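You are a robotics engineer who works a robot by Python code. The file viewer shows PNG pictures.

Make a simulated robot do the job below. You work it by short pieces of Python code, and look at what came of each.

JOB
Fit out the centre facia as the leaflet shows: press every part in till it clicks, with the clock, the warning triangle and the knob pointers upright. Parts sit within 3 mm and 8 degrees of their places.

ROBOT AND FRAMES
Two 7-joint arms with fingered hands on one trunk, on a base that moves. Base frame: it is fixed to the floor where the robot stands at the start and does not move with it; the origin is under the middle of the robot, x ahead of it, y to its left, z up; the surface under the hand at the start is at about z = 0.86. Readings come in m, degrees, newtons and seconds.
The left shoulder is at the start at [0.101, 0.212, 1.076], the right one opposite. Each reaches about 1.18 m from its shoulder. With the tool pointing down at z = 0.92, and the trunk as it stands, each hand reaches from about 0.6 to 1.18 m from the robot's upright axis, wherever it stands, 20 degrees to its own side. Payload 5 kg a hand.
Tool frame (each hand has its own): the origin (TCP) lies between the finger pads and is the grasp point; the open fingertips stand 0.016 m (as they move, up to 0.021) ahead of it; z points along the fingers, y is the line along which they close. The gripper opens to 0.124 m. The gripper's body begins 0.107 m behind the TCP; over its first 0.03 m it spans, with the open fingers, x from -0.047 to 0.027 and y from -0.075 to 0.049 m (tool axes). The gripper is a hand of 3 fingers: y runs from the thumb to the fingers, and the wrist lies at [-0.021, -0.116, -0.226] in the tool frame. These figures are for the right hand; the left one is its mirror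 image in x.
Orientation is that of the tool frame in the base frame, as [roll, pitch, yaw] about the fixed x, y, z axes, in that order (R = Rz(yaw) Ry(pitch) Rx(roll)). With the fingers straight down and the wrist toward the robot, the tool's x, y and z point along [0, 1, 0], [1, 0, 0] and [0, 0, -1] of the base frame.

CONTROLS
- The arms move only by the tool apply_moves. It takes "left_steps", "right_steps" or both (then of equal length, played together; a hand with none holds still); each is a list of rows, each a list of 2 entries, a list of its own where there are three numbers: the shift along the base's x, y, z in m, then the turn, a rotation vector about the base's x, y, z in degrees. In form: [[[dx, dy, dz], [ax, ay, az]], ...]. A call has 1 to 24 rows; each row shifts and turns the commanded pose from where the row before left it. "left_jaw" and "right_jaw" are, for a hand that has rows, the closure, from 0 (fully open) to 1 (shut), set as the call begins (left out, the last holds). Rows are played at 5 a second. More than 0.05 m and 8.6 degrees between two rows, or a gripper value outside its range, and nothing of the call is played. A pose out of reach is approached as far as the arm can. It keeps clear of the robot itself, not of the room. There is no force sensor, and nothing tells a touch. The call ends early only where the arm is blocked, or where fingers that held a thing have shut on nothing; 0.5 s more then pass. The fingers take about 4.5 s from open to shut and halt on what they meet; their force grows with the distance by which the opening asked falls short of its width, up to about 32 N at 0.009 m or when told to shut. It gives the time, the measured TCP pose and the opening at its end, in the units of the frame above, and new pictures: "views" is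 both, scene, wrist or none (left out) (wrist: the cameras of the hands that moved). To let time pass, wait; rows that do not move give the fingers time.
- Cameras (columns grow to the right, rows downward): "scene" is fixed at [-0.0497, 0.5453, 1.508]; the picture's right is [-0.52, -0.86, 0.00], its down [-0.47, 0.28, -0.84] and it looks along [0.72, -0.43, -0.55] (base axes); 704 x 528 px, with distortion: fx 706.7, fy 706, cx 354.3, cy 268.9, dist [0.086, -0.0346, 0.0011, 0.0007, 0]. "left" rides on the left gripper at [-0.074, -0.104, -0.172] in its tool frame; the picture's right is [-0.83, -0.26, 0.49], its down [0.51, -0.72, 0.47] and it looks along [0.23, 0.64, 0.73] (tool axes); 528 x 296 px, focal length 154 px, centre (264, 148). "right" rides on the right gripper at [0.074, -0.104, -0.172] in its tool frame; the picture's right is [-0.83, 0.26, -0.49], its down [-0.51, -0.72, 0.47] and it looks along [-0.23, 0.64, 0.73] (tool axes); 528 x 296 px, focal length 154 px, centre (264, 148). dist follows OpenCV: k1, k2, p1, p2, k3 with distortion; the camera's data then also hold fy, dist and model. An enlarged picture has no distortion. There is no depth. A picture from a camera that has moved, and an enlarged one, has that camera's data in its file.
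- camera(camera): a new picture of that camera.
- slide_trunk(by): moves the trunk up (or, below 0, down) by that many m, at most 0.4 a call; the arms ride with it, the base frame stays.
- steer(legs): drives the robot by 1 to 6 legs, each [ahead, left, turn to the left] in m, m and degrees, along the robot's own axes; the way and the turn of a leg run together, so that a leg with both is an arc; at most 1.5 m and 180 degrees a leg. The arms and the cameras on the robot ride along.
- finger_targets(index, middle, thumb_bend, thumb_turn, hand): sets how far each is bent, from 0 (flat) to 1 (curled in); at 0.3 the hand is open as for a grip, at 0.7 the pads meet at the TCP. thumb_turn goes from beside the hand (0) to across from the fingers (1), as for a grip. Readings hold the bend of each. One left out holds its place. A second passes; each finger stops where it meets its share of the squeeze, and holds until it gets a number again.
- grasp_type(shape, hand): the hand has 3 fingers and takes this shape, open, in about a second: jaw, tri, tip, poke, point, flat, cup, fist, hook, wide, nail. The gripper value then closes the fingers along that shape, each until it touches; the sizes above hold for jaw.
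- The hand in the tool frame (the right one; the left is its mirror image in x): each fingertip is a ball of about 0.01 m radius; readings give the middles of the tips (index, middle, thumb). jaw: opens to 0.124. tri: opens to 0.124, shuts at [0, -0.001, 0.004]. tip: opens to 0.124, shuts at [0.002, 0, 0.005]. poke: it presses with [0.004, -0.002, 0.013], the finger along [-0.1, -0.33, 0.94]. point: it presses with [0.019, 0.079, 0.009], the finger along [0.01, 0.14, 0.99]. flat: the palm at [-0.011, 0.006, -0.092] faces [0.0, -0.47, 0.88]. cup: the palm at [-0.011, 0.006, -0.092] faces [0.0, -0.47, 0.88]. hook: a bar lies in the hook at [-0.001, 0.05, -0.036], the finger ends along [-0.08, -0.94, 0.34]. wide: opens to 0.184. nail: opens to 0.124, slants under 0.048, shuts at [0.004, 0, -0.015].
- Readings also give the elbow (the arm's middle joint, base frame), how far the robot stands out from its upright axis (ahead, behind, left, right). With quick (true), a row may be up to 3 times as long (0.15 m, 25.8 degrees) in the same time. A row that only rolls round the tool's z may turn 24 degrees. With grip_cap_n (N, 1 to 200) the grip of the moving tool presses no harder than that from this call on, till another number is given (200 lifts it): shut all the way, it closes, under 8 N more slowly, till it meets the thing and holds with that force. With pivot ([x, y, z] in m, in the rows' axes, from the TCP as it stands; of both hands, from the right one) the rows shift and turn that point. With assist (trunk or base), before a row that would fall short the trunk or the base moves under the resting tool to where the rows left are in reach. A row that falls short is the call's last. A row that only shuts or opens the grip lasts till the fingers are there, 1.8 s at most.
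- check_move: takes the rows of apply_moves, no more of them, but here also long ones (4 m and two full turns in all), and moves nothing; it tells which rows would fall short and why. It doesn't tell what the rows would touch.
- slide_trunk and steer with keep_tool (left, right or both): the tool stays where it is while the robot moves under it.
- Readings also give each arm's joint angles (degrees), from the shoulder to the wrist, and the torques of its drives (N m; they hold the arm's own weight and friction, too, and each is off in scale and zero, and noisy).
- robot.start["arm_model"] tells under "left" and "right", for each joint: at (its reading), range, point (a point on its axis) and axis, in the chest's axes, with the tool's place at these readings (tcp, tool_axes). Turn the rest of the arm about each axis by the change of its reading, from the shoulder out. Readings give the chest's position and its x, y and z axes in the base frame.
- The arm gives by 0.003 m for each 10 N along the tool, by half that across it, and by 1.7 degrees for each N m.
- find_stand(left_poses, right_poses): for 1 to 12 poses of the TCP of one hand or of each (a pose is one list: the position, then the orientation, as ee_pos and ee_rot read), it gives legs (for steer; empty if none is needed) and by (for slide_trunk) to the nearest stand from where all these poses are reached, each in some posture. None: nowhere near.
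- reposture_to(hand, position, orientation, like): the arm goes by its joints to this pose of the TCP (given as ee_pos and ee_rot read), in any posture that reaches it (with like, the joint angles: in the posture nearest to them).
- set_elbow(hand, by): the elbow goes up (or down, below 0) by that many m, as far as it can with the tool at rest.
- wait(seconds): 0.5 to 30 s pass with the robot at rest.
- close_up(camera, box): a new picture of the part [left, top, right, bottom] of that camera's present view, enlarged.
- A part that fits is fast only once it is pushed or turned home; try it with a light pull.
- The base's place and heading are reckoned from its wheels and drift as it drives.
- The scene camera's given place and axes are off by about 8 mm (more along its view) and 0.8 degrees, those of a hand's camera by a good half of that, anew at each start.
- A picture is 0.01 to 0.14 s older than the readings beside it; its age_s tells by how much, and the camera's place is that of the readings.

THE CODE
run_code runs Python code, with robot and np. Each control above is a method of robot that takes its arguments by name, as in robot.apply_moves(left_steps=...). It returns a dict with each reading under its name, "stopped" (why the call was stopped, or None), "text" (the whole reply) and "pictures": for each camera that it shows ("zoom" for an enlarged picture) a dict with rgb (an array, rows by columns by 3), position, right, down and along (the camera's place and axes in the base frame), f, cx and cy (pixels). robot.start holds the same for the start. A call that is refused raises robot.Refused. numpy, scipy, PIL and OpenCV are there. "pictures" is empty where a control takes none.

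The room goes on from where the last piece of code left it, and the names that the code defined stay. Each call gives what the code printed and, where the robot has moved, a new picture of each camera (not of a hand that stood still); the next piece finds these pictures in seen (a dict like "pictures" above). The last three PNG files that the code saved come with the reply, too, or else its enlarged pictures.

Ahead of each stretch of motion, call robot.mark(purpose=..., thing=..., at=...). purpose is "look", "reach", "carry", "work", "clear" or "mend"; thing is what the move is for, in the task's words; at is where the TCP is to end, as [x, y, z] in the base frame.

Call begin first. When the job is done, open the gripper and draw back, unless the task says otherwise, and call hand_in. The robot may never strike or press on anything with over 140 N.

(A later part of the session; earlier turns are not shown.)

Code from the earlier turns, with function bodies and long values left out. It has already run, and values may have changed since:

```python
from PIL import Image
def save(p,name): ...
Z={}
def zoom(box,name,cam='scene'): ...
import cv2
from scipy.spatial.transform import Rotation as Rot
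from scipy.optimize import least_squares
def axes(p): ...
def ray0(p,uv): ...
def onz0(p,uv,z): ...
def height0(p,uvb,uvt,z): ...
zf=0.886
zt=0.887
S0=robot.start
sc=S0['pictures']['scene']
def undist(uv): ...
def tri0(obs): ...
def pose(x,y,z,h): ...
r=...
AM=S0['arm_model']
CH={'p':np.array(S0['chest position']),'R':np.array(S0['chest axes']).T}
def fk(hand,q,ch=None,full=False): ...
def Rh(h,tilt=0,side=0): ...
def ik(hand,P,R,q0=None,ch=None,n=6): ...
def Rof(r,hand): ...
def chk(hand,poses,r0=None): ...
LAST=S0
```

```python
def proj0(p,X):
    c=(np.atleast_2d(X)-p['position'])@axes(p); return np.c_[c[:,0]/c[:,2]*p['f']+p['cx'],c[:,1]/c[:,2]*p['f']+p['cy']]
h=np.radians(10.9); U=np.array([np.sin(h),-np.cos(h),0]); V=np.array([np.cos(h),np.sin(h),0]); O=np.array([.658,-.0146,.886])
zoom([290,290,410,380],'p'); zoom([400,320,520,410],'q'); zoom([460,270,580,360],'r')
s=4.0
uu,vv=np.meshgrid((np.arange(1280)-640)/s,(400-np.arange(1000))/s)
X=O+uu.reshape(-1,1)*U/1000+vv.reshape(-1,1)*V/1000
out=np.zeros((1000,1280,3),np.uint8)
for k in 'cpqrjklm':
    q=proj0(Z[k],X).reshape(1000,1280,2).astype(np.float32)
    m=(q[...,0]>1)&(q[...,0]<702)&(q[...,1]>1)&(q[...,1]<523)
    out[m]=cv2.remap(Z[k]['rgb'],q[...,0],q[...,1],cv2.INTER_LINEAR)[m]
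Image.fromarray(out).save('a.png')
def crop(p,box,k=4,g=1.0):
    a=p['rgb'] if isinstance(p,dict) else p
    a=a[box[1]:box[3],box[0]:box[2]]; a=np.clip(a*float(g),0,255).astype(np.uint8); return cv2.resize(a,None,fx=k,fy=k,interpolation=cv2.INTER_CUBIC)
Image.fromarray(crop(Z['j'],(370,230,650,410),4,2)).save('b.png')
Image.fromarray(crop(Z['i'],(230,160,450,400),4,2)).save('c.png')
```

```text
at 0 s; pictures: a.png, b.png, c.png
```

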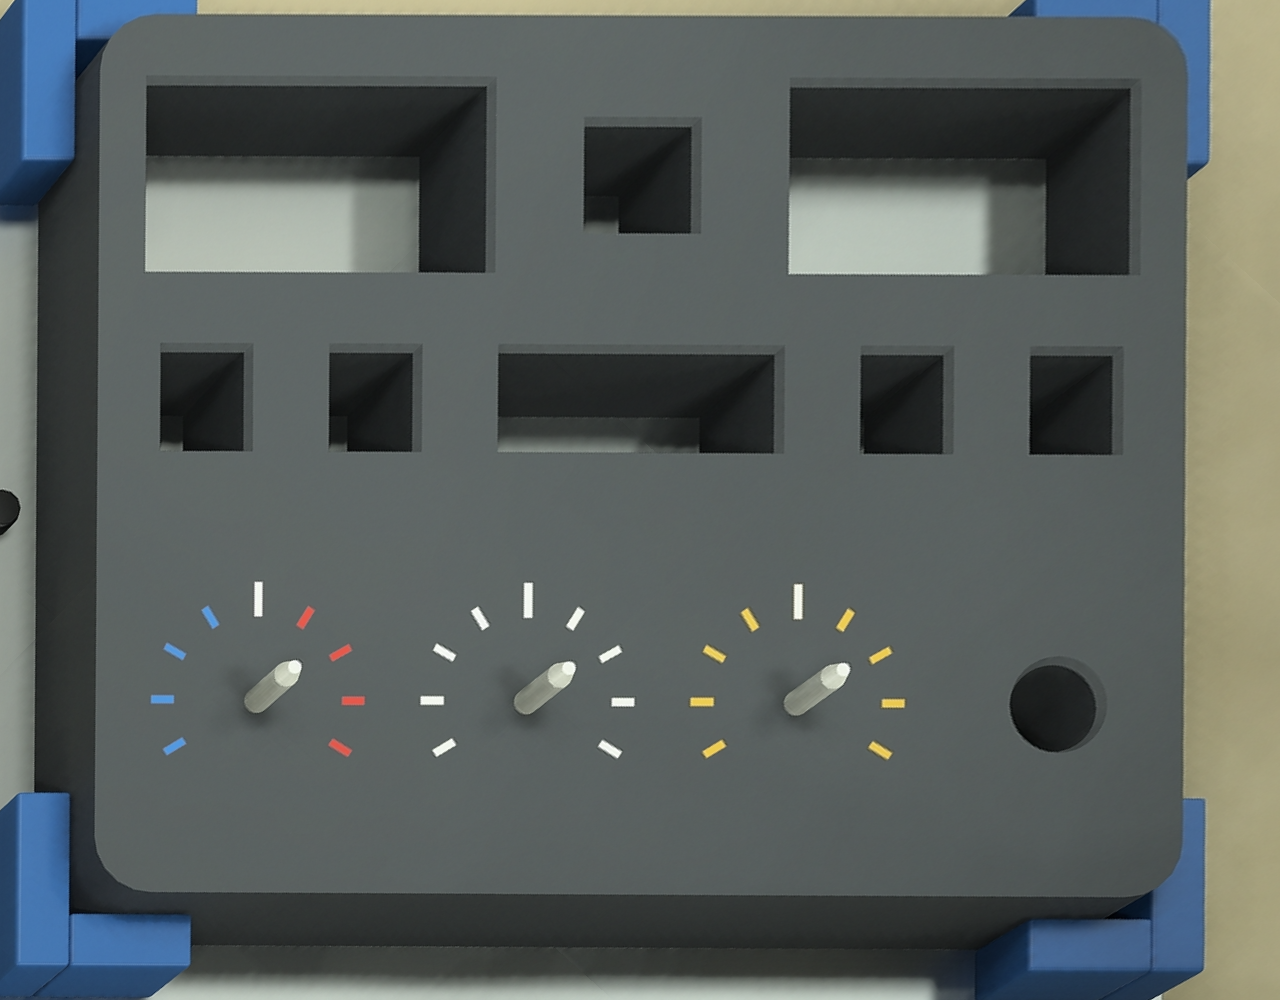

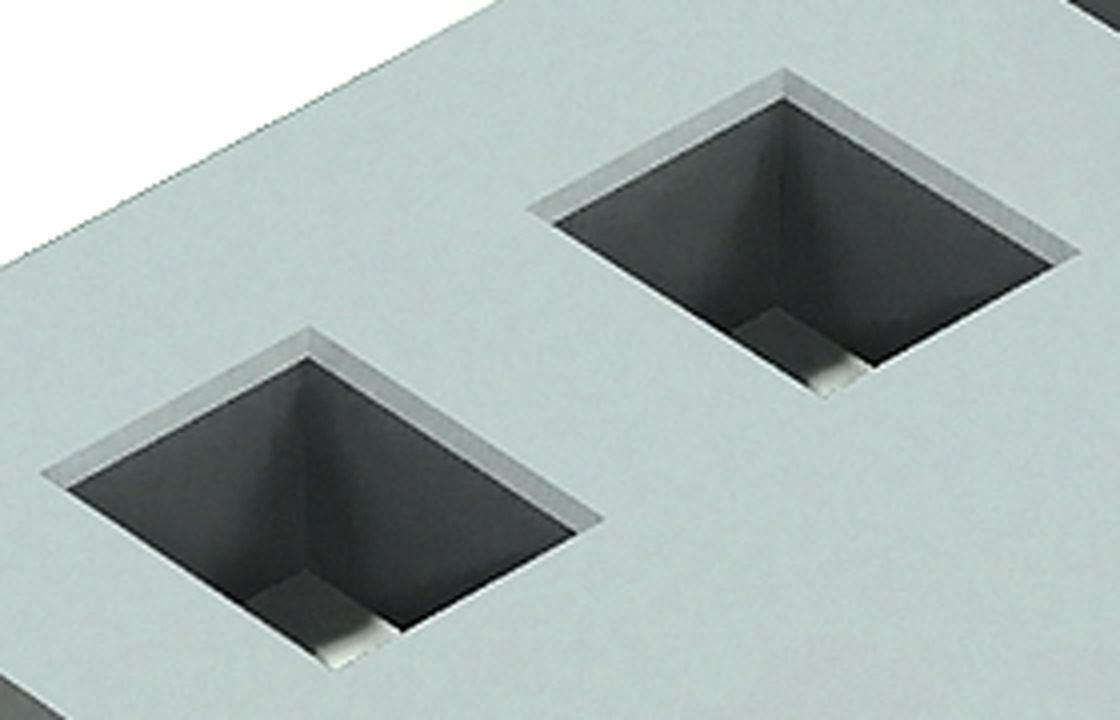

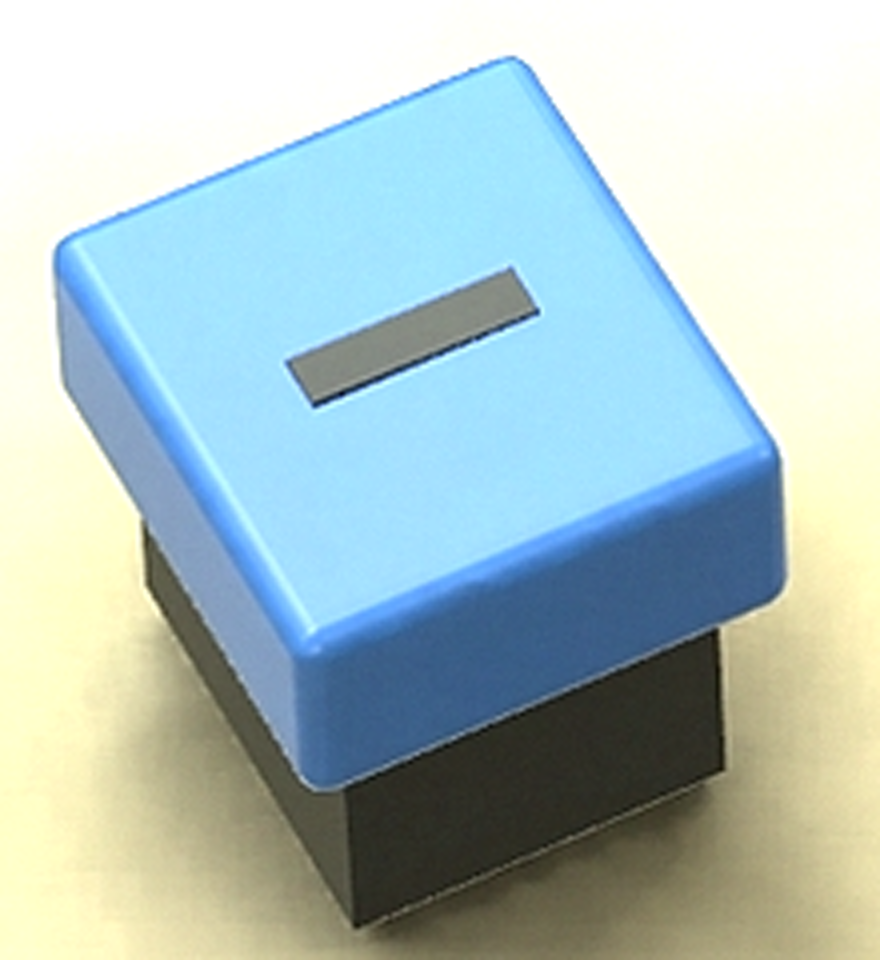

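```python
lib='''
import numpy as np, cv2
from scipy.spatial.transform import Rotation as Rot
from scipy.optimize import least_squares
from scipy.ndimage import map_coordinates, gaussian_filter
def rv(v): return cv2.Rodrigues(np.radians(np.array(v,float)))[0]
CAL={'scene':np.zeros(6),'left':np.zeros(6),'right':np.zeros(6)}   # mm, deg in camera axes
SHOT={}
def campose(p,cal=None,shot=None):
    c=(cal or CAL)[p['cam']]
    if shot is not None: c=c+shot
    if 'A' not in p: p['A']=axes(p)
    return p['position']+p['A']@c[:3]/1000, p['A']@rv(c[3:])
def proj(p,X,cal=None,shot=None):
    o,A=campose(p,cal,shot); c=(np.atleast_2d(X)-o)@A; z=np.maximum(c[:,2],1e-3)
    return np.c_[c[:,0]/z*p['f']+p['cx']-.5,c[:,1]/z*p['f']+p['cy']-.5]
def ray(p,uv):
    o,A=campose(p); d=A@np.array([(uv[0]+.5-p['cx'])/p['f'],(uv[1]+.5-p['cy'])/p['f'],1]); return o,d/np.linalg.norm(d)
def onz(p,uv,z):
    o,d=ray(p,uv); return o+d*(z-o[2])/d[2]
def frame(x,y,z,h,rx=0,ry=0):
    # u right, v up (heading h), w vertical
    return np.array([x,y,z])/1000, rv([rx,ry,0])@rv([0,0,h-90])
FD=dict(vu=80.6,vv=55.8,vw=87.4,vh=49.1,tw=29.2,th=29.2,cw=71.3,sh=27.2,sw=23.2,s2=66.5,s1=108.8,p1=-95.3,pd=67.5,pv=-75.6,lu=104.8,ld=24.,W=136.,T=95.7,B=-123.6,c=1.2,cd=1.2,tr=24.,tl=25.3,tz=0.2,dep=18.)
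FP=np.array([658,-14.6,886,10.7,0,0.])
def holes(d=None):
    d=d or FD
    return dict(ventL=(-d['vu'],d['vv'],d['vw'],d['vh']),ventR=(d['vu'],d['vv'],d['vw'],d['vh']),tri=(0,d['vv'],d['tw'],d['th']),clock=(0,0,d['cw'],d['sh']),
      s1=(-d['s1'],0,d['sw'],d['sh']),s2=(-d['s2'],0,d['sw'],d['sh']),s3=(d['s2'],0,d['sw'],d['sh']),s4=(d['s1'],0,d['sw'],d['sh']))
def site(nm,w=0):
    d=FD
    if nm in holes(): u,v=holes()[nm][:2]
    elif nm=='li': u,v=d['lu'],d['pv']
    else: u,v=d['p1']+d['pd']*(int(nm[1])-1),d['pv']
    o,R=frame(*FP); return o+R@np.array([u,v,w])/1000
def facia_edges(d,meta=False):
    P=[];T=[];N=[];K=[];NM=[]
    def add(p,t,n,k,nm):
        P.append(p)
        if meta: T.append(np.broadcast_to(t,p.shape));N.append(np.broadcast_to(n,p.shape));K.extend([k]*len(p));NM.extend([nm]*len(p))
    for nm,(u,v,w,h) in holes(d).items():
        for n,half,L,cnt in [((1,0,0),w/2,h,12 if nm[0]=='v' else 6),((-1,0,0),w/2,h,12 if nm[0]=='v' else 6),((0,1,0),h/2,w,18 if nm[0] in 'vc' else 6),((0,-1,0),h/2,w,18 if nm[0] in 'vc' else 6)]:
            n=np.array(n,float); t=np.array([-n[1],n[0],0]); s=np.linspace(-1,1,cnt)[:,None]*(L/2-4.5)
            b=np.array([u,v,0])-n*half+s*t
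            add(b,t,n,0,nm); add(b+n*d['c']-[0,0,d['cd']],t,n,1,nm)
    a=np.linspace(0,2*np.pi,24,endpoint=False); n=-np.c_[np.cos(a),np.sin(a),0*a]; t=np.c_[-n[:,1],n[:,0],0*a]; b=np.array([d['lu'],d['pv'],0])-n*d['ld']/2
    add(b,t,n,0,'li'); add(b+n*d['c']-[0,0,d['cd']],t,n,1,'li')
    s=np.linspace(-1,1,24)[:,None]
    for n,b,L in [((1,0,0),(d['W'],-14,0),70),((-1,0,0),(-d['W'],-14,0),70),((0,1,0),(0,d['T'],0),90),((0,-1,0),(0,d['B'],0),90)]:
        n=np.array(n,float); t=np.array([-n[1],n[0],0]); add(np.array(b)+s*L*t,t,n,2,'out')
    a=np.radians(np.arange(-120,121,30)); r=np.where(abs(a)<.01,d['tl'],d['tr'])
    for i in range(3): add(np.c_[d['p1']+i*d['pd']+r*np.sin(a),d['pv']+r*np.cos(a),0*a+d['tz']],np.c_[np.sin(a),np.cos(a),0*a],np.array([0,0,1.]),3,'p%d'%(i+1))
    P=np.vstack(P)
    return (P,np.vstack(T),np.vstack(N),np.array(K),np.array(NM)) if meta else P
def smooth(p):
    if 'g' not in p: p['g']=gaussian_filter(p['rgb'].astype(np.float32),(0.8,0.8,0))
    return p['g']
def search(p,q,nrm,rng,thr=2.0,near=False):
    g=smooth(p); H,W=g.shape[:2]; rng=np.broadcast_to(rng,len(q)); R=float(np.max(rng))+1.5; s=np.arange(-R,R+.01,.5); tg=np.c_[-nrm[:,1],nrm[:,0]]
    prof=0
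    for a in (-2,-1,0,1,2):
        xy=q[:,None,:]+s[None,:,None]*nrm[:,None,:]+a*tg[:,None,:]
        prof=prof+np.stack([map_coordinates(g[...,c],[xy[...,1],xy[...,0]],order=1,mode='nearest') for c in range(3)],-1)/5
    G=np.linalg.norm(np.gradient(prof,.5,axis=1),axis=2)/1.73
    pk=np.zeros_like(G,bool); pk[:,1:-1]=(G[:,1:-1]>=G[:,:-2])&(G[:,1:-1]>G[:,2:]); pk&=abs(s)[None]<=rng[:,None]
    sc_=G*pk*np.exp(-.5*(s[None]/(rng[:,None]*(.5 if near else 1.2)))**2); i=np.clip(sc_.argmax(1),1,len(s)-2); j=np.arange(len(q))
    a,b,c=G[j,i-1],G[j,i],G[j,i+1]; off=s[i]+.5*np.clip(.5*(a-c)/(a-2*b+c-1e-9),-1,1)
    z=q+off[:,None]*nrm
    ok=(sc_.max(1)>0)&(b>thr)&(z[:,0]>4)&(z[:,0]<W-5)&(z[:,1]>4)&(z[:,1]<H-5)
    return z,ok
FILLED=set()
def facia_obs(p,rmm,shot=None):
    P,T,N,K,NM=facia_edges(FD,True); o,R=frame(*FP); X=o+P@R.T/1000; c,A=campose(p,None,shot); D=(c-X)@R; dist=np.linalg.norm(D,axis=1); D/=dist[:,None]
    dn=(D*N).sum(1); ch=dn+D[:,2]
    use=((K==1)&(ch>0))|((K==0)&((ch<=0)|((rmm<1.1)&(ch>.9))))|(K>=2)
    use&=~(np.isin(NM,list(FILLED))&(K<2))
    q=proj(p,X,None,shot); H,W=p['rgb'].shape[:2]; use&=(q[:,0]>5)&(q[:,0]<W-6)&(q[:,1]>5)&(q[:,1]<H-6)&((X-c)@A[:,2]>.02)
    if 'occ' in p: use&=~p['occ'](X)
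    ppm=p['f']/np.maximum((X-c)@A[:,2],.02)/1000
    t=proj(p,X+T@R.T/2000,None,shot)-q; t/=np.linalg.norm(t,axis=1)[:,None]+1e-9; n=np.c_[-t[:,1],t[:,0]]
    I=[];Q=[];NN=[]
    e=np.where(use&(K<3))[0]
    if len(e):
        z,ok=search(p,q[e],n[e],np.maximum(rmm*ppm[e],1.5),1.0); I+=list(e[ok]);Q+=list(z[ok]);NN+=list(n[e][ok])
    e=np.where(use&(K==3))[0]
    if len(e):
        g=smooth(p).max(2)
        for i in e:
            r=int((5+min(rmm,3))*ppm[i])+2; x,y=q[i].round().astype(int)
            if x<r or y<r or x>=W-r or y>=H-r: continue
            w=g[y-r:y+r+1,x-r:x+r+1]; bg=np.median(w)
            if w.max()-bg<40: continue
            nl,lab,st,cen=cv2.connectedComponentsWithStats((w>bg+.45*(w.max()-bg)).astype(np.uint8))
            k=1+np.argmin(np.linalg.norm(cen[1:]-r,axis=1)); ar=st[k,4]/ppm[i]**2/max(D[i,2],.2)
            if np.linalg.norm(cen[k]-r)>rmm*ppm[i]+1.5 or not 8<ar<32 or st[k,0]==0 or st[k,1]==0 or st[k,0]+st[k,2]>2*r or st[k,1]+st[k,3]>2*r: continue
            for nn in ((1,0),(0,1)): I.append(i);Q.append(cen[k]+[x-r,y-r]);NN.append(np.array(nn,float))
    I=np.array(I,int)
    return dict(p=p,I=I,Q=np.array(Q).reshape(-1,2),N=np.array(NN).reshape(-1,2),ppm=ppm[I],nuse=use.sum())
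def draw(p,Xs,name=None,shot=None,k=2,obs=None,gain=1.3):
    im=cv2.resize(np.clip(p['rgb']*gain,0,255).astype(np.uint8),None,fx=k,fy=k,interpolation=cv2.INTER_CUBIC)
    for X,col in zip(Xs,[(255,0,0),(0,255,0),(255,0,255),(0,255,255)]*5):
        for q in proj(p,X,None,shot):
            if abs(q).max()<3000: cv2.circle(im,tuple(int(round(((a+.5)*k-.5)*16)) for a in q),20,col,-1,cv2.LINE_AA,4)
    if name: Image.fromarray(im).save(name+'.png')
    return im
def facia_pts():
    o,R=frame(*FP); return o+facia_edges(FD)@R.T/1000
def cu(cam,box):
    p=robot.close_up(camera=cam,box=[int(round(b)) for b in box])['pictures']['zoom']; p['cam']=cam; return p
'''
exec(lib)
for k in Z: Z[k]['cam']='scene'
Z['o']['cam']='right'
L0=cu('left',[368,40,528,190]); L1=cu('left',[290,100,470,210]); R1=cu('right',[0,90,190,205])
print(L0['f'],L0['rgb'].shape)
draw(Z['o'],[facia_pts()],'a'); draw(L0,[facia_pts()],'b'); draw(Z['k'],[facia_pts()],'c');
```

```text
303.5 (296, 528, 3)
at 0 s; pictures: a.png, b.png, c.png
```

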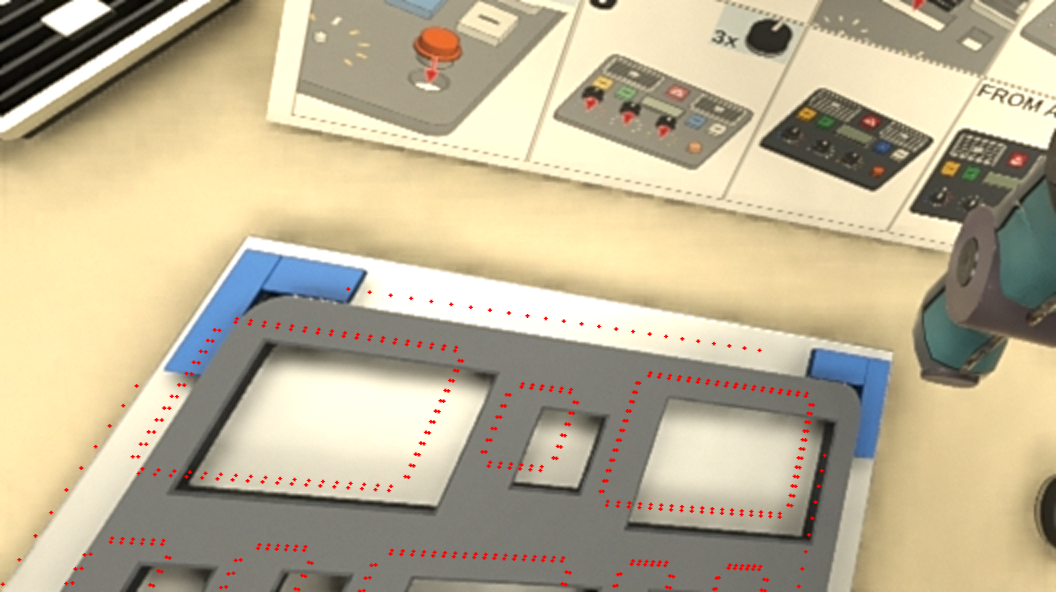

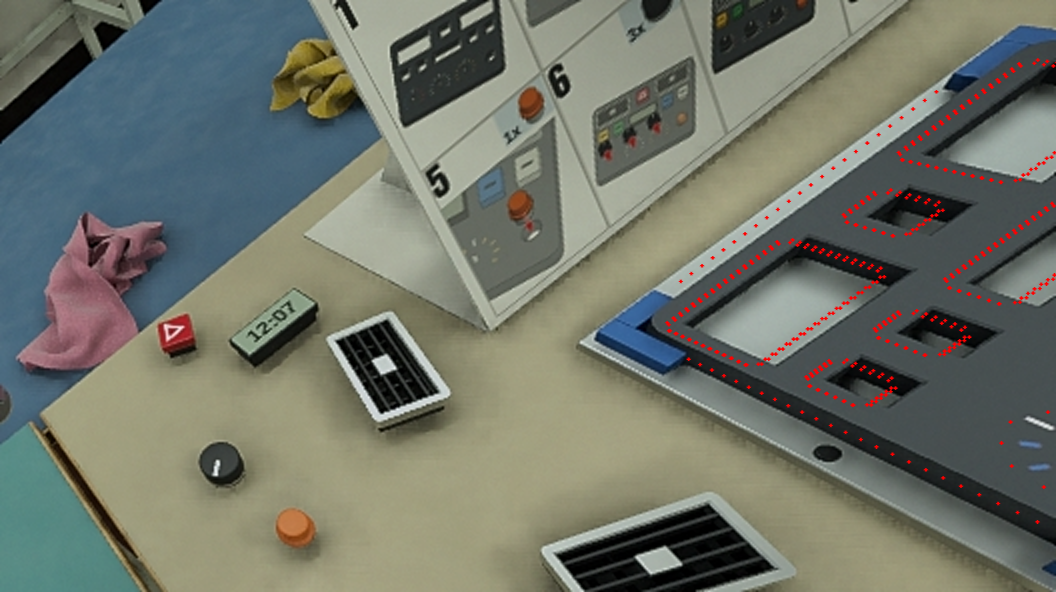

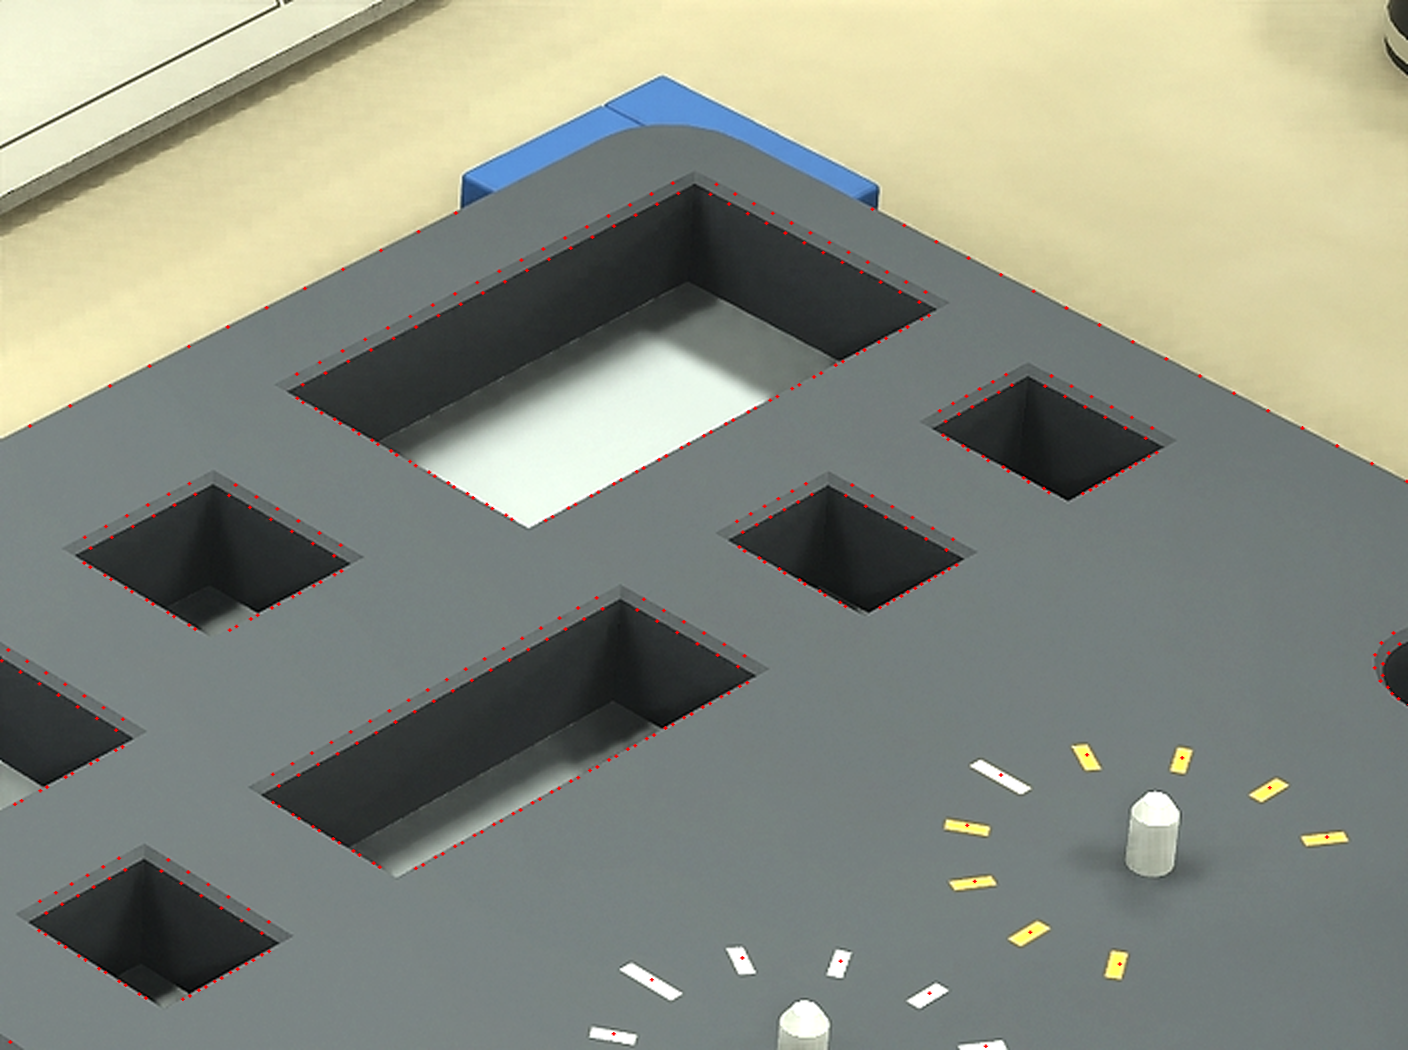

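```python
def rect(k,pts,z):
    P=np.array([onz(Z[k],q,z) for q in pts]); n=len(P)
    print('   ',(P[0]+P[2])/2,[(float(round(np.linalg.norm(P[(i+1)%n]-P[i])*1000,1)),float(round(np.degrees(np.arctan2(*(P[(i+1)%n]-P[i])[1::-1])),1))) for i in range(n if n==4 else 2)]); return (P[0]+P[2])/2
def hgt(k,b,uv):
    o,d=ray(Z[k],uv); t=((b-o)[:2]@d[:2])/(d[:2]@d[:2]); return ((o+t*d)-b)*1000
c=rect('i',[(266,307),(319,391),(411,352)],.861); print('blue',hgt('i',c,(333,244))); rect('i',[(301.5,250),(358,226.5),(365,238),(308.5,262)],.887); print(hgt('i',onz(Z['i'],(309,358),.877),(306,322)))
c=rect('f',[(169,316),(240,437),(578,326)],.861); print('vent',hgt('f',c,(369,239)),hgt('f',c,(367,238))); rect('f',[(168,237),(496,136),(567,244),(234,351)],.887); print(hgt('f',onz(Z['f'],(400,350),.877),(400,313)))
c=rect('d',[(350,281),(397,321),(616,223)],.861); print('clock',hgt('d',c,(472,177))); rect('d',[(331,207),(563,109),(612,147),(381,247)],.887); print(hgt('d',onz(Z['d'],(384,285),.877),(379,254)))
c=onz(Z['d'],(114,274),.861); print('tri',c,onz(Z['d'],(214,260),.861)); 
for q in [(114,148),(188,160),(113,194)]: print(onz(Z['d'],q,.887))
Image.fromarray(crop(Z['e'],(90,95,440,415),3,1.3)).save('a.png')
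Image.fromarray(crop(Z['f'],(130,200,430,450),4,1.3)).save('b.png')
for nm,k,pts,z in [('knob top','e',[(102,168),(243,140),(185,111),(160,194)],.88),('knob bot','e',[(113,232),(259,205),(175,265)],.86),('ptr','e',[(162,154),(176,155),(155,190),(141,189)],.88),('li bot','e',[(330,378),(422,366),(374,404)],.86),('li top','e',[(309,284),(406,268),(358,275)],.893),('li fl','e',[(306,330),(425,311),(360,357),(361,366)],.879)]:
    print(nm,np.array([onz(Z[k],q,z) for q in pts])[:,:2]*1000)
```

```text
[0.4504 0.3062 0.861 ] [(23.6, 178.4), (19.8, -92.6)]
blue [ 0.0452  0.0946 24.3392]
    [0.4491 0.3068 0.887 ] [(12.0, -92.1), (3.2, 176.4), (12.1, 88.3), (3.3, -3.8)]
[ 0.0686  0.1476 10.1041]
    [0.5962 0.2351 0.861 ] [(44.3, 175.4), (82.8, -95.2)]
vent [-0.0083 -0.0173 24.7914] [ 0.1817  0.379  25.1259]
    [0.5946 0.2362 0.887 ] [(81.2, -95.1), (41.7, 173.5), (80.3, 84.9), (41.8, -5.2)]
[-0.1713 -0.3489 10.9294]
    [0.8773 0.3102 0.861 ] [(24.6, -168.5), (67.3, -78.7)]
clock [-0.0048 -0.0188 24.4826]
    [0.8751 0.3105 0.887 ] [(70.5, -79.0), (25.1, -169.1), (69.8, 101.1), (25.3, 12.4)]
[-0.0373 -0.1668  9.8798]
tri [0.9188 0.399  0.861 ] [0.9113 0.3741 0.861 ]
[0.9384 0.3888 0.887 ]
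[0.9223 0.3734 0.887 ]
[0.9166 0.3951 0.887 ]
knob top [[787.8452 427.1558]
 [780.9352 394.8164]
 [799.4911 403.5588]
 [770.8507 418.0302]]
knob bot [[788.4377 427.9672]
 [780.2081 394.3808]
 [768.3852 418.6298]]
ptr [[785.7174 413.2341]
 [783.5865 410.4459]
 [772.9625 418.6209]
 [775.0663 421.3806]]
li bot [[709.6207 399.4828]
 [702.5842 379.7522]
 [695.6653 393.6107]]
li top [[704.3995 400.9192]
 [698.4192 380.1842]
 [701.6979 390.3672]]
li fl [[706.1525 403.2811]
 [698.4411 377.7095]
 [690.7563 395.6637]
 [687.6711 396.454 ]]
at 0 s; pictures: a.png, b.png
```

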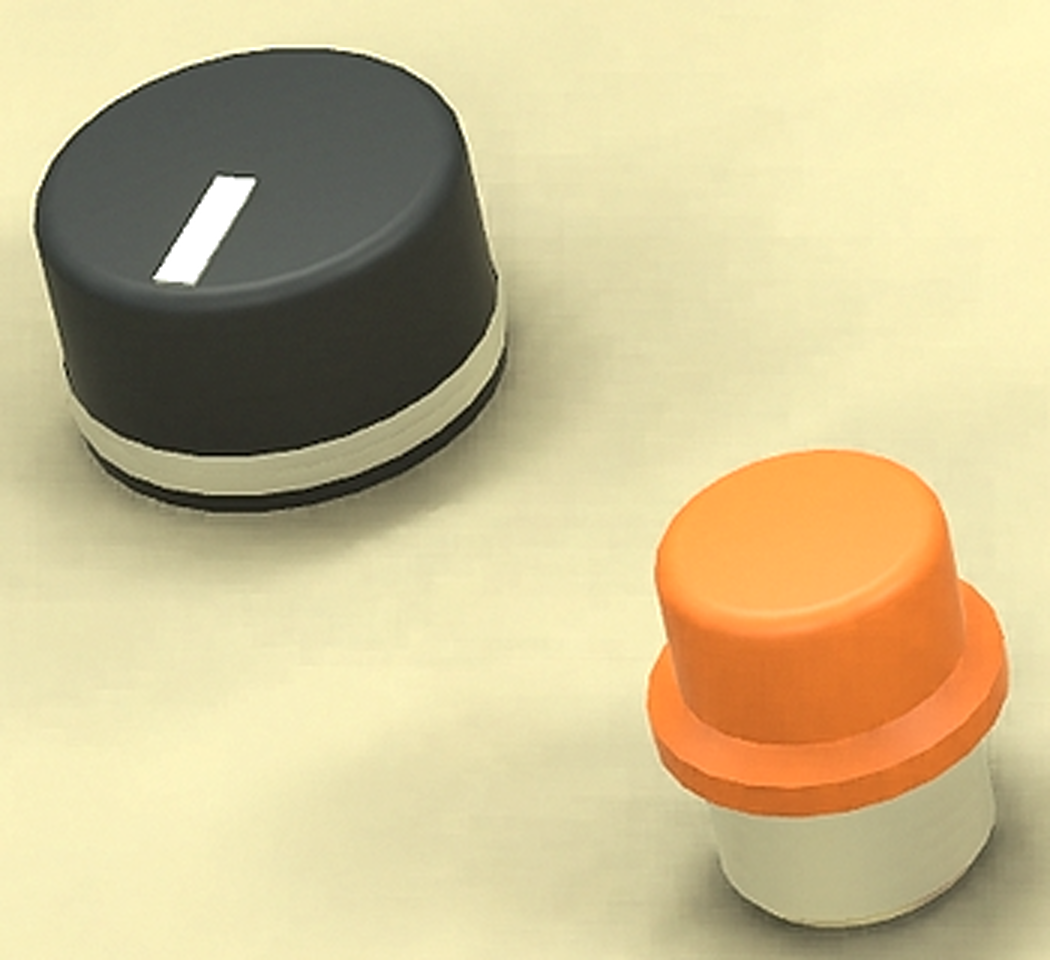

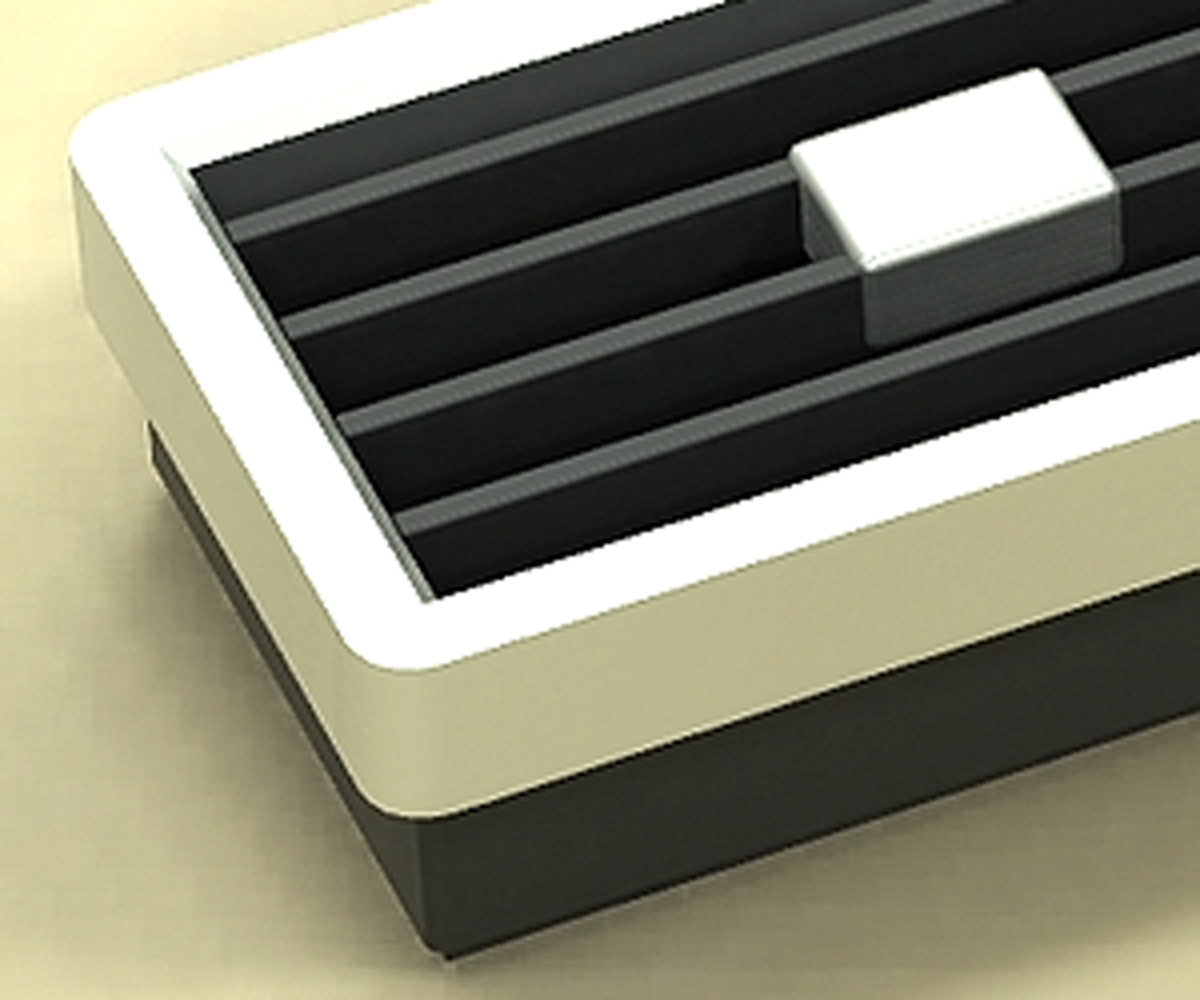

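```python
lib2='''
DIM=dict(sw=dict(bw=20,bh=24,cw=26,ch=30,z0=1,z1=15,z2=25,r=1.3,dw=12,dh=3.2),
 tri=dict(bw=26,bh=26,cw=32,ch=32,z0=1,z1=15,z2=25,r=1.3,ta=11.,tb=-8.,tw=11.2),
 clock=dict(bw=68,bh=24,cw=74,ch=30,z0=1,z1=15,z2=25,r=1.3,dw=70,dh=25.5),
 vent=dict(bw=84,bh=46,cw=90,ch=52,z0=1,z1=15,z2=25,iw=78.5,ih=40,iz=23.5),
 knob=dict(R=16.8,H=20,r=2.,Rr=17.2,a=2.,b=6.,p0=1.,p1=14.6,pw=3.5),
 li=dict(Rb=10.5,z0=1,z1=15,Rf=13.4,z2=18.5,R=10.8,H=32,r=2.))
def prims(t,d):
    rc=lambda w,h,z,v=0:('poly',[(-w/2,v-h/2),(w/2,v-h/2),(w/2,v+h/2),(-w/2,v+h/2)],z)
    if t in('sw','clock'): return [('box',d['bw'],d['bh'],d['z0'],d['z1'],0,0),('box',d['cw'],d['ch'],d['z1'],d['z2'],d['r'],0),rc(d['dw'],d['dh'],d['z2']+.2)]
    if t=='tri': return [('box',d['bw'],d['bh'],d['z0'],d['z1'],0,0),('box',d['cw'],d['ch'],d['z1'],d['z2'],d['r'],0),('poly',[(0,d['ta']),(-d['tw'],d['tb']),(d['tw'],d['tb'])],d['z2']+.2)]
    if t=='vent': return [('box',d['bw'],d['bh'],d['z0'],d['z1'],0,2),('box',d['cw'],d['ch'],d['z1'],d['z2'],0,1),('inner',)+rc(d['iw'],d['ih'],d['iz'])[1:]]
    if t=='knob': return [('cyl',d['R'],0,d['H'],d['r'],0),('cyl',d['Rr'],d['a'],d['b'],0,1),rc(d['pw'],d['p1']-d['p0'],d['H']+.2,(d['p0']+d['p1'])/2)]
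    if t=='li': return [('cyl',d['Rb'],d['z0'],d['z1'],0,0),('cyl',d['Rf'],d['z1'],d['z2'],0,1),('cyl',d['R'],d['z2']-3,d['H'],d['r'],0)]
def unit(a): return a/(np.linalg.norm(a,axis=-1,keepdims=True)+1e-12)
def part_edges(t,d,c):
    P=[];T=[];M=[];I3=np.eye(3)
    def edge(p,tg,n1,n2,r,crease,ok=True):
        tg=np.broadcast_to(tg,p.shape); D=unit(c-p); a=(D*n1).sum(1); b=(D*n2).sum(1); n=unit(np.cross(tg,D)); n=n*np.sign((n*(n1+n2)).sum(1))[:,None]
        P.append(p+r*n);T.append(tg);M.append((((a>0)!=(b>0))|((a>.1)&(b>.1)&crease))&ok)
    for pr,p0 in zip(prims(t,d),prims(t,DIM0[t])):
        if pr[0]=='box':
            _,w,h,z0,z1,r,fl=pr; hf=np.array([w/2,h/2,(z1-z0)/2])-r; ce=np.array([0,0,(z0+z1)/2]); L0=[p0[1],p0[2],p0[4]-p0[3]]
            for ax in range(3):
                i,j=[k for k in range(3) if k!=ax]; s=np.linspace(-1,1,int(min(max(L0[ax]/2.2,3),22)))[:,None]*(hf[ax]-(5 if fl and ax<2 else 1.2))
                for si in(-1,1):
                    for sj in(-1,1): edge(ce+si*hf[i]*I3[i]+sj*hf[j]*I3[j]+s*I3[ax],I3[ax],si*I3[i],sj*I3[j],r,fl==1,not(fl and ax==2))
        elif pr[0]=='cyl':
            _,R,z0,z1,r,fl=pr; a=np.linspace(0,2*np.pi,40,endpoint=False); n=np.c_[np.cos(a),np.sin(a),0*a]; tg=np.c_[-n[:,1],n[:,0],0*a]
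            edge(n*(R-r)+[0,0,z1-r],tg,n,I3[2],r,fl==1); edge(n*R+[0,0,z0],tg,n,-I3[2],0,False)
            if not fl:
                e=unit(np.array([-c[1],c[0],0]))
                for sg in(-1,1): P.append(sg*R*e+np.linspace(z0+(7 if t=='knob' else 4),z1-r-.5,6)[:,None]*I3[2]);T.append(np.tile(I3[2],(6,1)));M.append(np.ones(6,bool))
        else:
            v=np.c_[np.array(pr[1]),np.full(len(pr[1]),pr[2])]; v0=np.array(p0[1])
            for k in range(len(v)):
                a,b=v[k-1],v[k]; L=np.linalg.norm(v0[k-1]-v0[k]); n=int(min(max(L/2,2),20)); m=1.3/L if pr[0]=='poly' else 4/L; s=np.linspace(m,1-m,n)[:,None]; tg=unit(b-a)
                P.append(a+s*(b-a));T.append(np.tile(tg,(n,1)));M.append(np.ones(n,bool) if pr[0]=='poly' else unit(c-P[-1])@np.array([-tg[1],tg[0],1])>.05)
    return np.vstack(P),np.vstack(T),np.concatenate(M)
import copy
DIM0=copy.deepcopy(DIM)
def selfocc(t,d,P,c):
    X=P[:,None]+unit(c-P)[:,None]*np.arange(1.2,45,.7)[None,:,None]; o=np.zeros(len(P),bool)
    for pr in prims(t,d):
        if pr[0]=='box':
            _,w,h,z0,z1,r,fl=pr; q=abs(X-[0,0,(z0+z1)/2])-(np.array([w/2,h/2,(z1-z0)/2])-r); ins=np.linalg.norm(np.maximum(q,0),axis=2)+np.minimum(q.max(2),0)-r<-.1
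            if fl==1: ins&=~((abs(X[...,0])<d['iw']/2+1.6)&(abs(X[...,1])<d['ih']/2+1.6)&(X[...,2]>d['iz']))
            o|=ins.any(1)
        elif pr[0]=='cyl':
            _,R,z0,z1,r,fl=pr; q=np.stack([np.hypot(X[...,0],X[...,1])-(R-r),abs(X[...,2]-(z0+z1)/2)-((z1-z0)/2-r)],2); o|=(np.linalg.norm(np.maximum(q,0),axis=2)+np.minimum(q.max(2),0)-r<-.1).any(1)
    return o
def part_obs(p,t,fr,rmm,shot=None,jac=False):
    o,R=fr; cw,A=campose(p,None,shot); c=(cw-o)@R*1000; d=DIM[t]; P,T,M=part_edges(t,d,c); M=M&~selfocc(t,d,P,c)
    X=o+P@R.T/1000; q=proj(p,X,None,shot); H,W=p['rgb'].shape[:2]; M&=(q[:,0]>5)&(q[:,0]<W-6)&(q[:,1]>5)&(q[:,1]<H-6)
    if 'occ' in p: M&=~p['occ'](X)
    ppm=p['f']/np.maximum((X-cw)@A[:,2],.02)/1000; tg=unit(proj(p,X+T@R.T/2000,None,shot)-q); n=np.c_[-tg[:,1],tg[:,0]]; e=np.where(M)[0]
    if len(e)==0: return dict(p=p,P=P[e],Q=q[e],N=n[e],ppm=ppm[e],X=X[e],t=t,C=np.zeros((0,3,len(d))),d0=np.array(list(d.values()),float))
    z,ok=search(p,q[e],n[e],np.maximum(rmm*ppm[e],1.5),2.0); out=dict(p=p,P=P[e[ok]],Q=z[ok],N=n[e[ok]],ppm=ppm[e[ok]],X=X[e],t=t)
    if jac: out['C']=np.stack([(part_edges(t,{**d,k:d[k]+.01},c)[0]-P)[e[ok]]/.01 for k in d],2); out['d0']=np.array(list(d.values()),float)
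    return out
def eres(ob,X,cal=None,shot=None): return ((proj(ob['p'],X,cal,shot)-ob['Q'])*ob['N']).sum(1)
def sh(p): return SHOT.get(p.get('shot'))
def fit_part(t,views,x0,sig=(50,50,.01,50,.01,.01),rs=(3,2,1.2,.8,.6),xp=None,verbose=True):
    x=np.array(x0,float); xp=x.copy() if xp is None else np.array(xp,float); sig=np.array(sig,float)
    for r in rs:
        obs=[part_obs(p,t,frame(*x),r,sh(p)) for p in views]
        def f(x):
            o,R=frame(*x); return np.concatenate([rob(eres(ob,o+ob['P']@R.T/1000,None,sh(ob['p'])),max(.7,r*.4*np.mean(ob['ppm']))) for ob in obs if len(ob['P'])]+[(x-xp)/sig])
        x=least_squares(f,x,diff_step=None,x_scale=1.,jac='3-point').x
    o,R=frame(*x)
    if verbose: print(t,x.round(2),[(len(ob['X']),int((abs(e)<1).sum()),float(np.median(abs(e)).round(2))) for ob in obs if len(ob['P']) for e in [eres(ob,o+ob['P']@R.T/1000,None,sh(ob['p']))]])
    return x
def rob(e,s): return np.sign(e)*s*np.sqrt(np.log1p((e/s)**2))
def showpart(p,t,x,k=1): return draw(p,[part_obs(p,t,frame(*x),1,sh(p))['X']],None,sh(p),k=k)
def sheet(ims,name,cols=3):
    H=max(i.shape[0] for i in ims);W=max(i.shape[1] for i in ims); out=np.zeros((H*((len(ims)+cols-1)//cols),W*min(cols,len(ims)),3),np.uint8)
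    for n,i in enumerate(ims): out[n//cols*H:n//cols*H+i.shape[0],n%cols*W:n%cols*W+i.shape[1]]=i
    Image.fromarray(out).save(name+'.png')
'''
exec(lib2)
TY=dict(vent1='vent',vent2='vent',tri='tri',clock='clock',yel='sw',grn='sw',wht='sw',blu='sw',li='li',k1='knob',k2='knob',k3='knob')
PV=dict(vent1='f',vent2='n',tri='d',clock='d',yel='g',grn='g',wht='h',blu='i',li='e',k1='e',k2='g',k3='a')
init=dict(vent1=((367,238),25,-5),vent2=((318,240),25,81.5),tri=((150,167),25,-106.6),clock=((472,177),25,11),yel=((299,237),25,17),grn=((447,154),25,-76),wht=((348,215),25,29.5),blu=((333,244),25,-2),li=((358,273),32,0),k1=((173,151),20,149),k2=((524,370),20,-26),k3=((588,185),20,-103))
PP={}
for n,(uv,H,h) in init.items():
    p=Z[PV[n]]; c=onz(p,uv,.86+H/1000)*1000; PP[n]=fit_part(TY[n],[p],[c[0],c[1],860,h,0,0])
def pcrop(p,t,x,k=1,half=(130,130)):
    im=showpart(p,t,x,k); o,R=frame(*x); q=(proj(p,o+R[:,2]*.014,None,sh(p))[0]*k).astype(int); return im[max(q[1]-half[1],0):q[1]+half[1],max(q[0]-half[0],0):q[0]+half[0]]
sheet([pcrop(Z[PV[n]],TY[n],PP[n],1 if TY[n] in('vent','clock') else 2,(220,190)) for n in PP],'a',4)
```

```text
vent [596.85 235.13 860.    -5.07  -0.    -0.  ] [(234, 152, 0.59)]
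vent [788.34 267.2  860.    81.25   0.     0.  ] [(216, 187, 0.21)]
tri [ 927.78  382.88  860.   -106.16   -0.     -0.  ] [(121, 74, 0.28)]
clock [877.17 309.76 860.    10.96   0.    -0.  ] [(183, 127, 0.55)]
sw [ 860.84 -272.99  860.     17.03   -0.     -0.  ] [(102, 68, 0.44)]
sw [ 882.2  -354.48  860.    -75.93   -0.     -0.  ] [(102, 61, 0.37)]
sw [ 619.45 -339.41  860.     29.91   -0.      0.  ] [(98, 79, 0.26)]
sw [450.5  306.27 860.    -2.56  -0.    -0.  ] [(99, 86, 0.62)]
li [704.44 390.21 860.     1.81  -0.    -0.  ] [(102, 70, 0.52)]
knob [785.73 410.84 860.   140.85  -0.    -0.  ] [(109, 67, 0.49)]
knob [ 761.46 -282.31  860.    -28.09   -0.     -0.  ] [(110, 65, 0.63)]
knob [ 980.68 -283.55  860.    -88.34    0.     -0.  ] [(109, 62, 0.36)]
at 0 s; pictures: a.png
```

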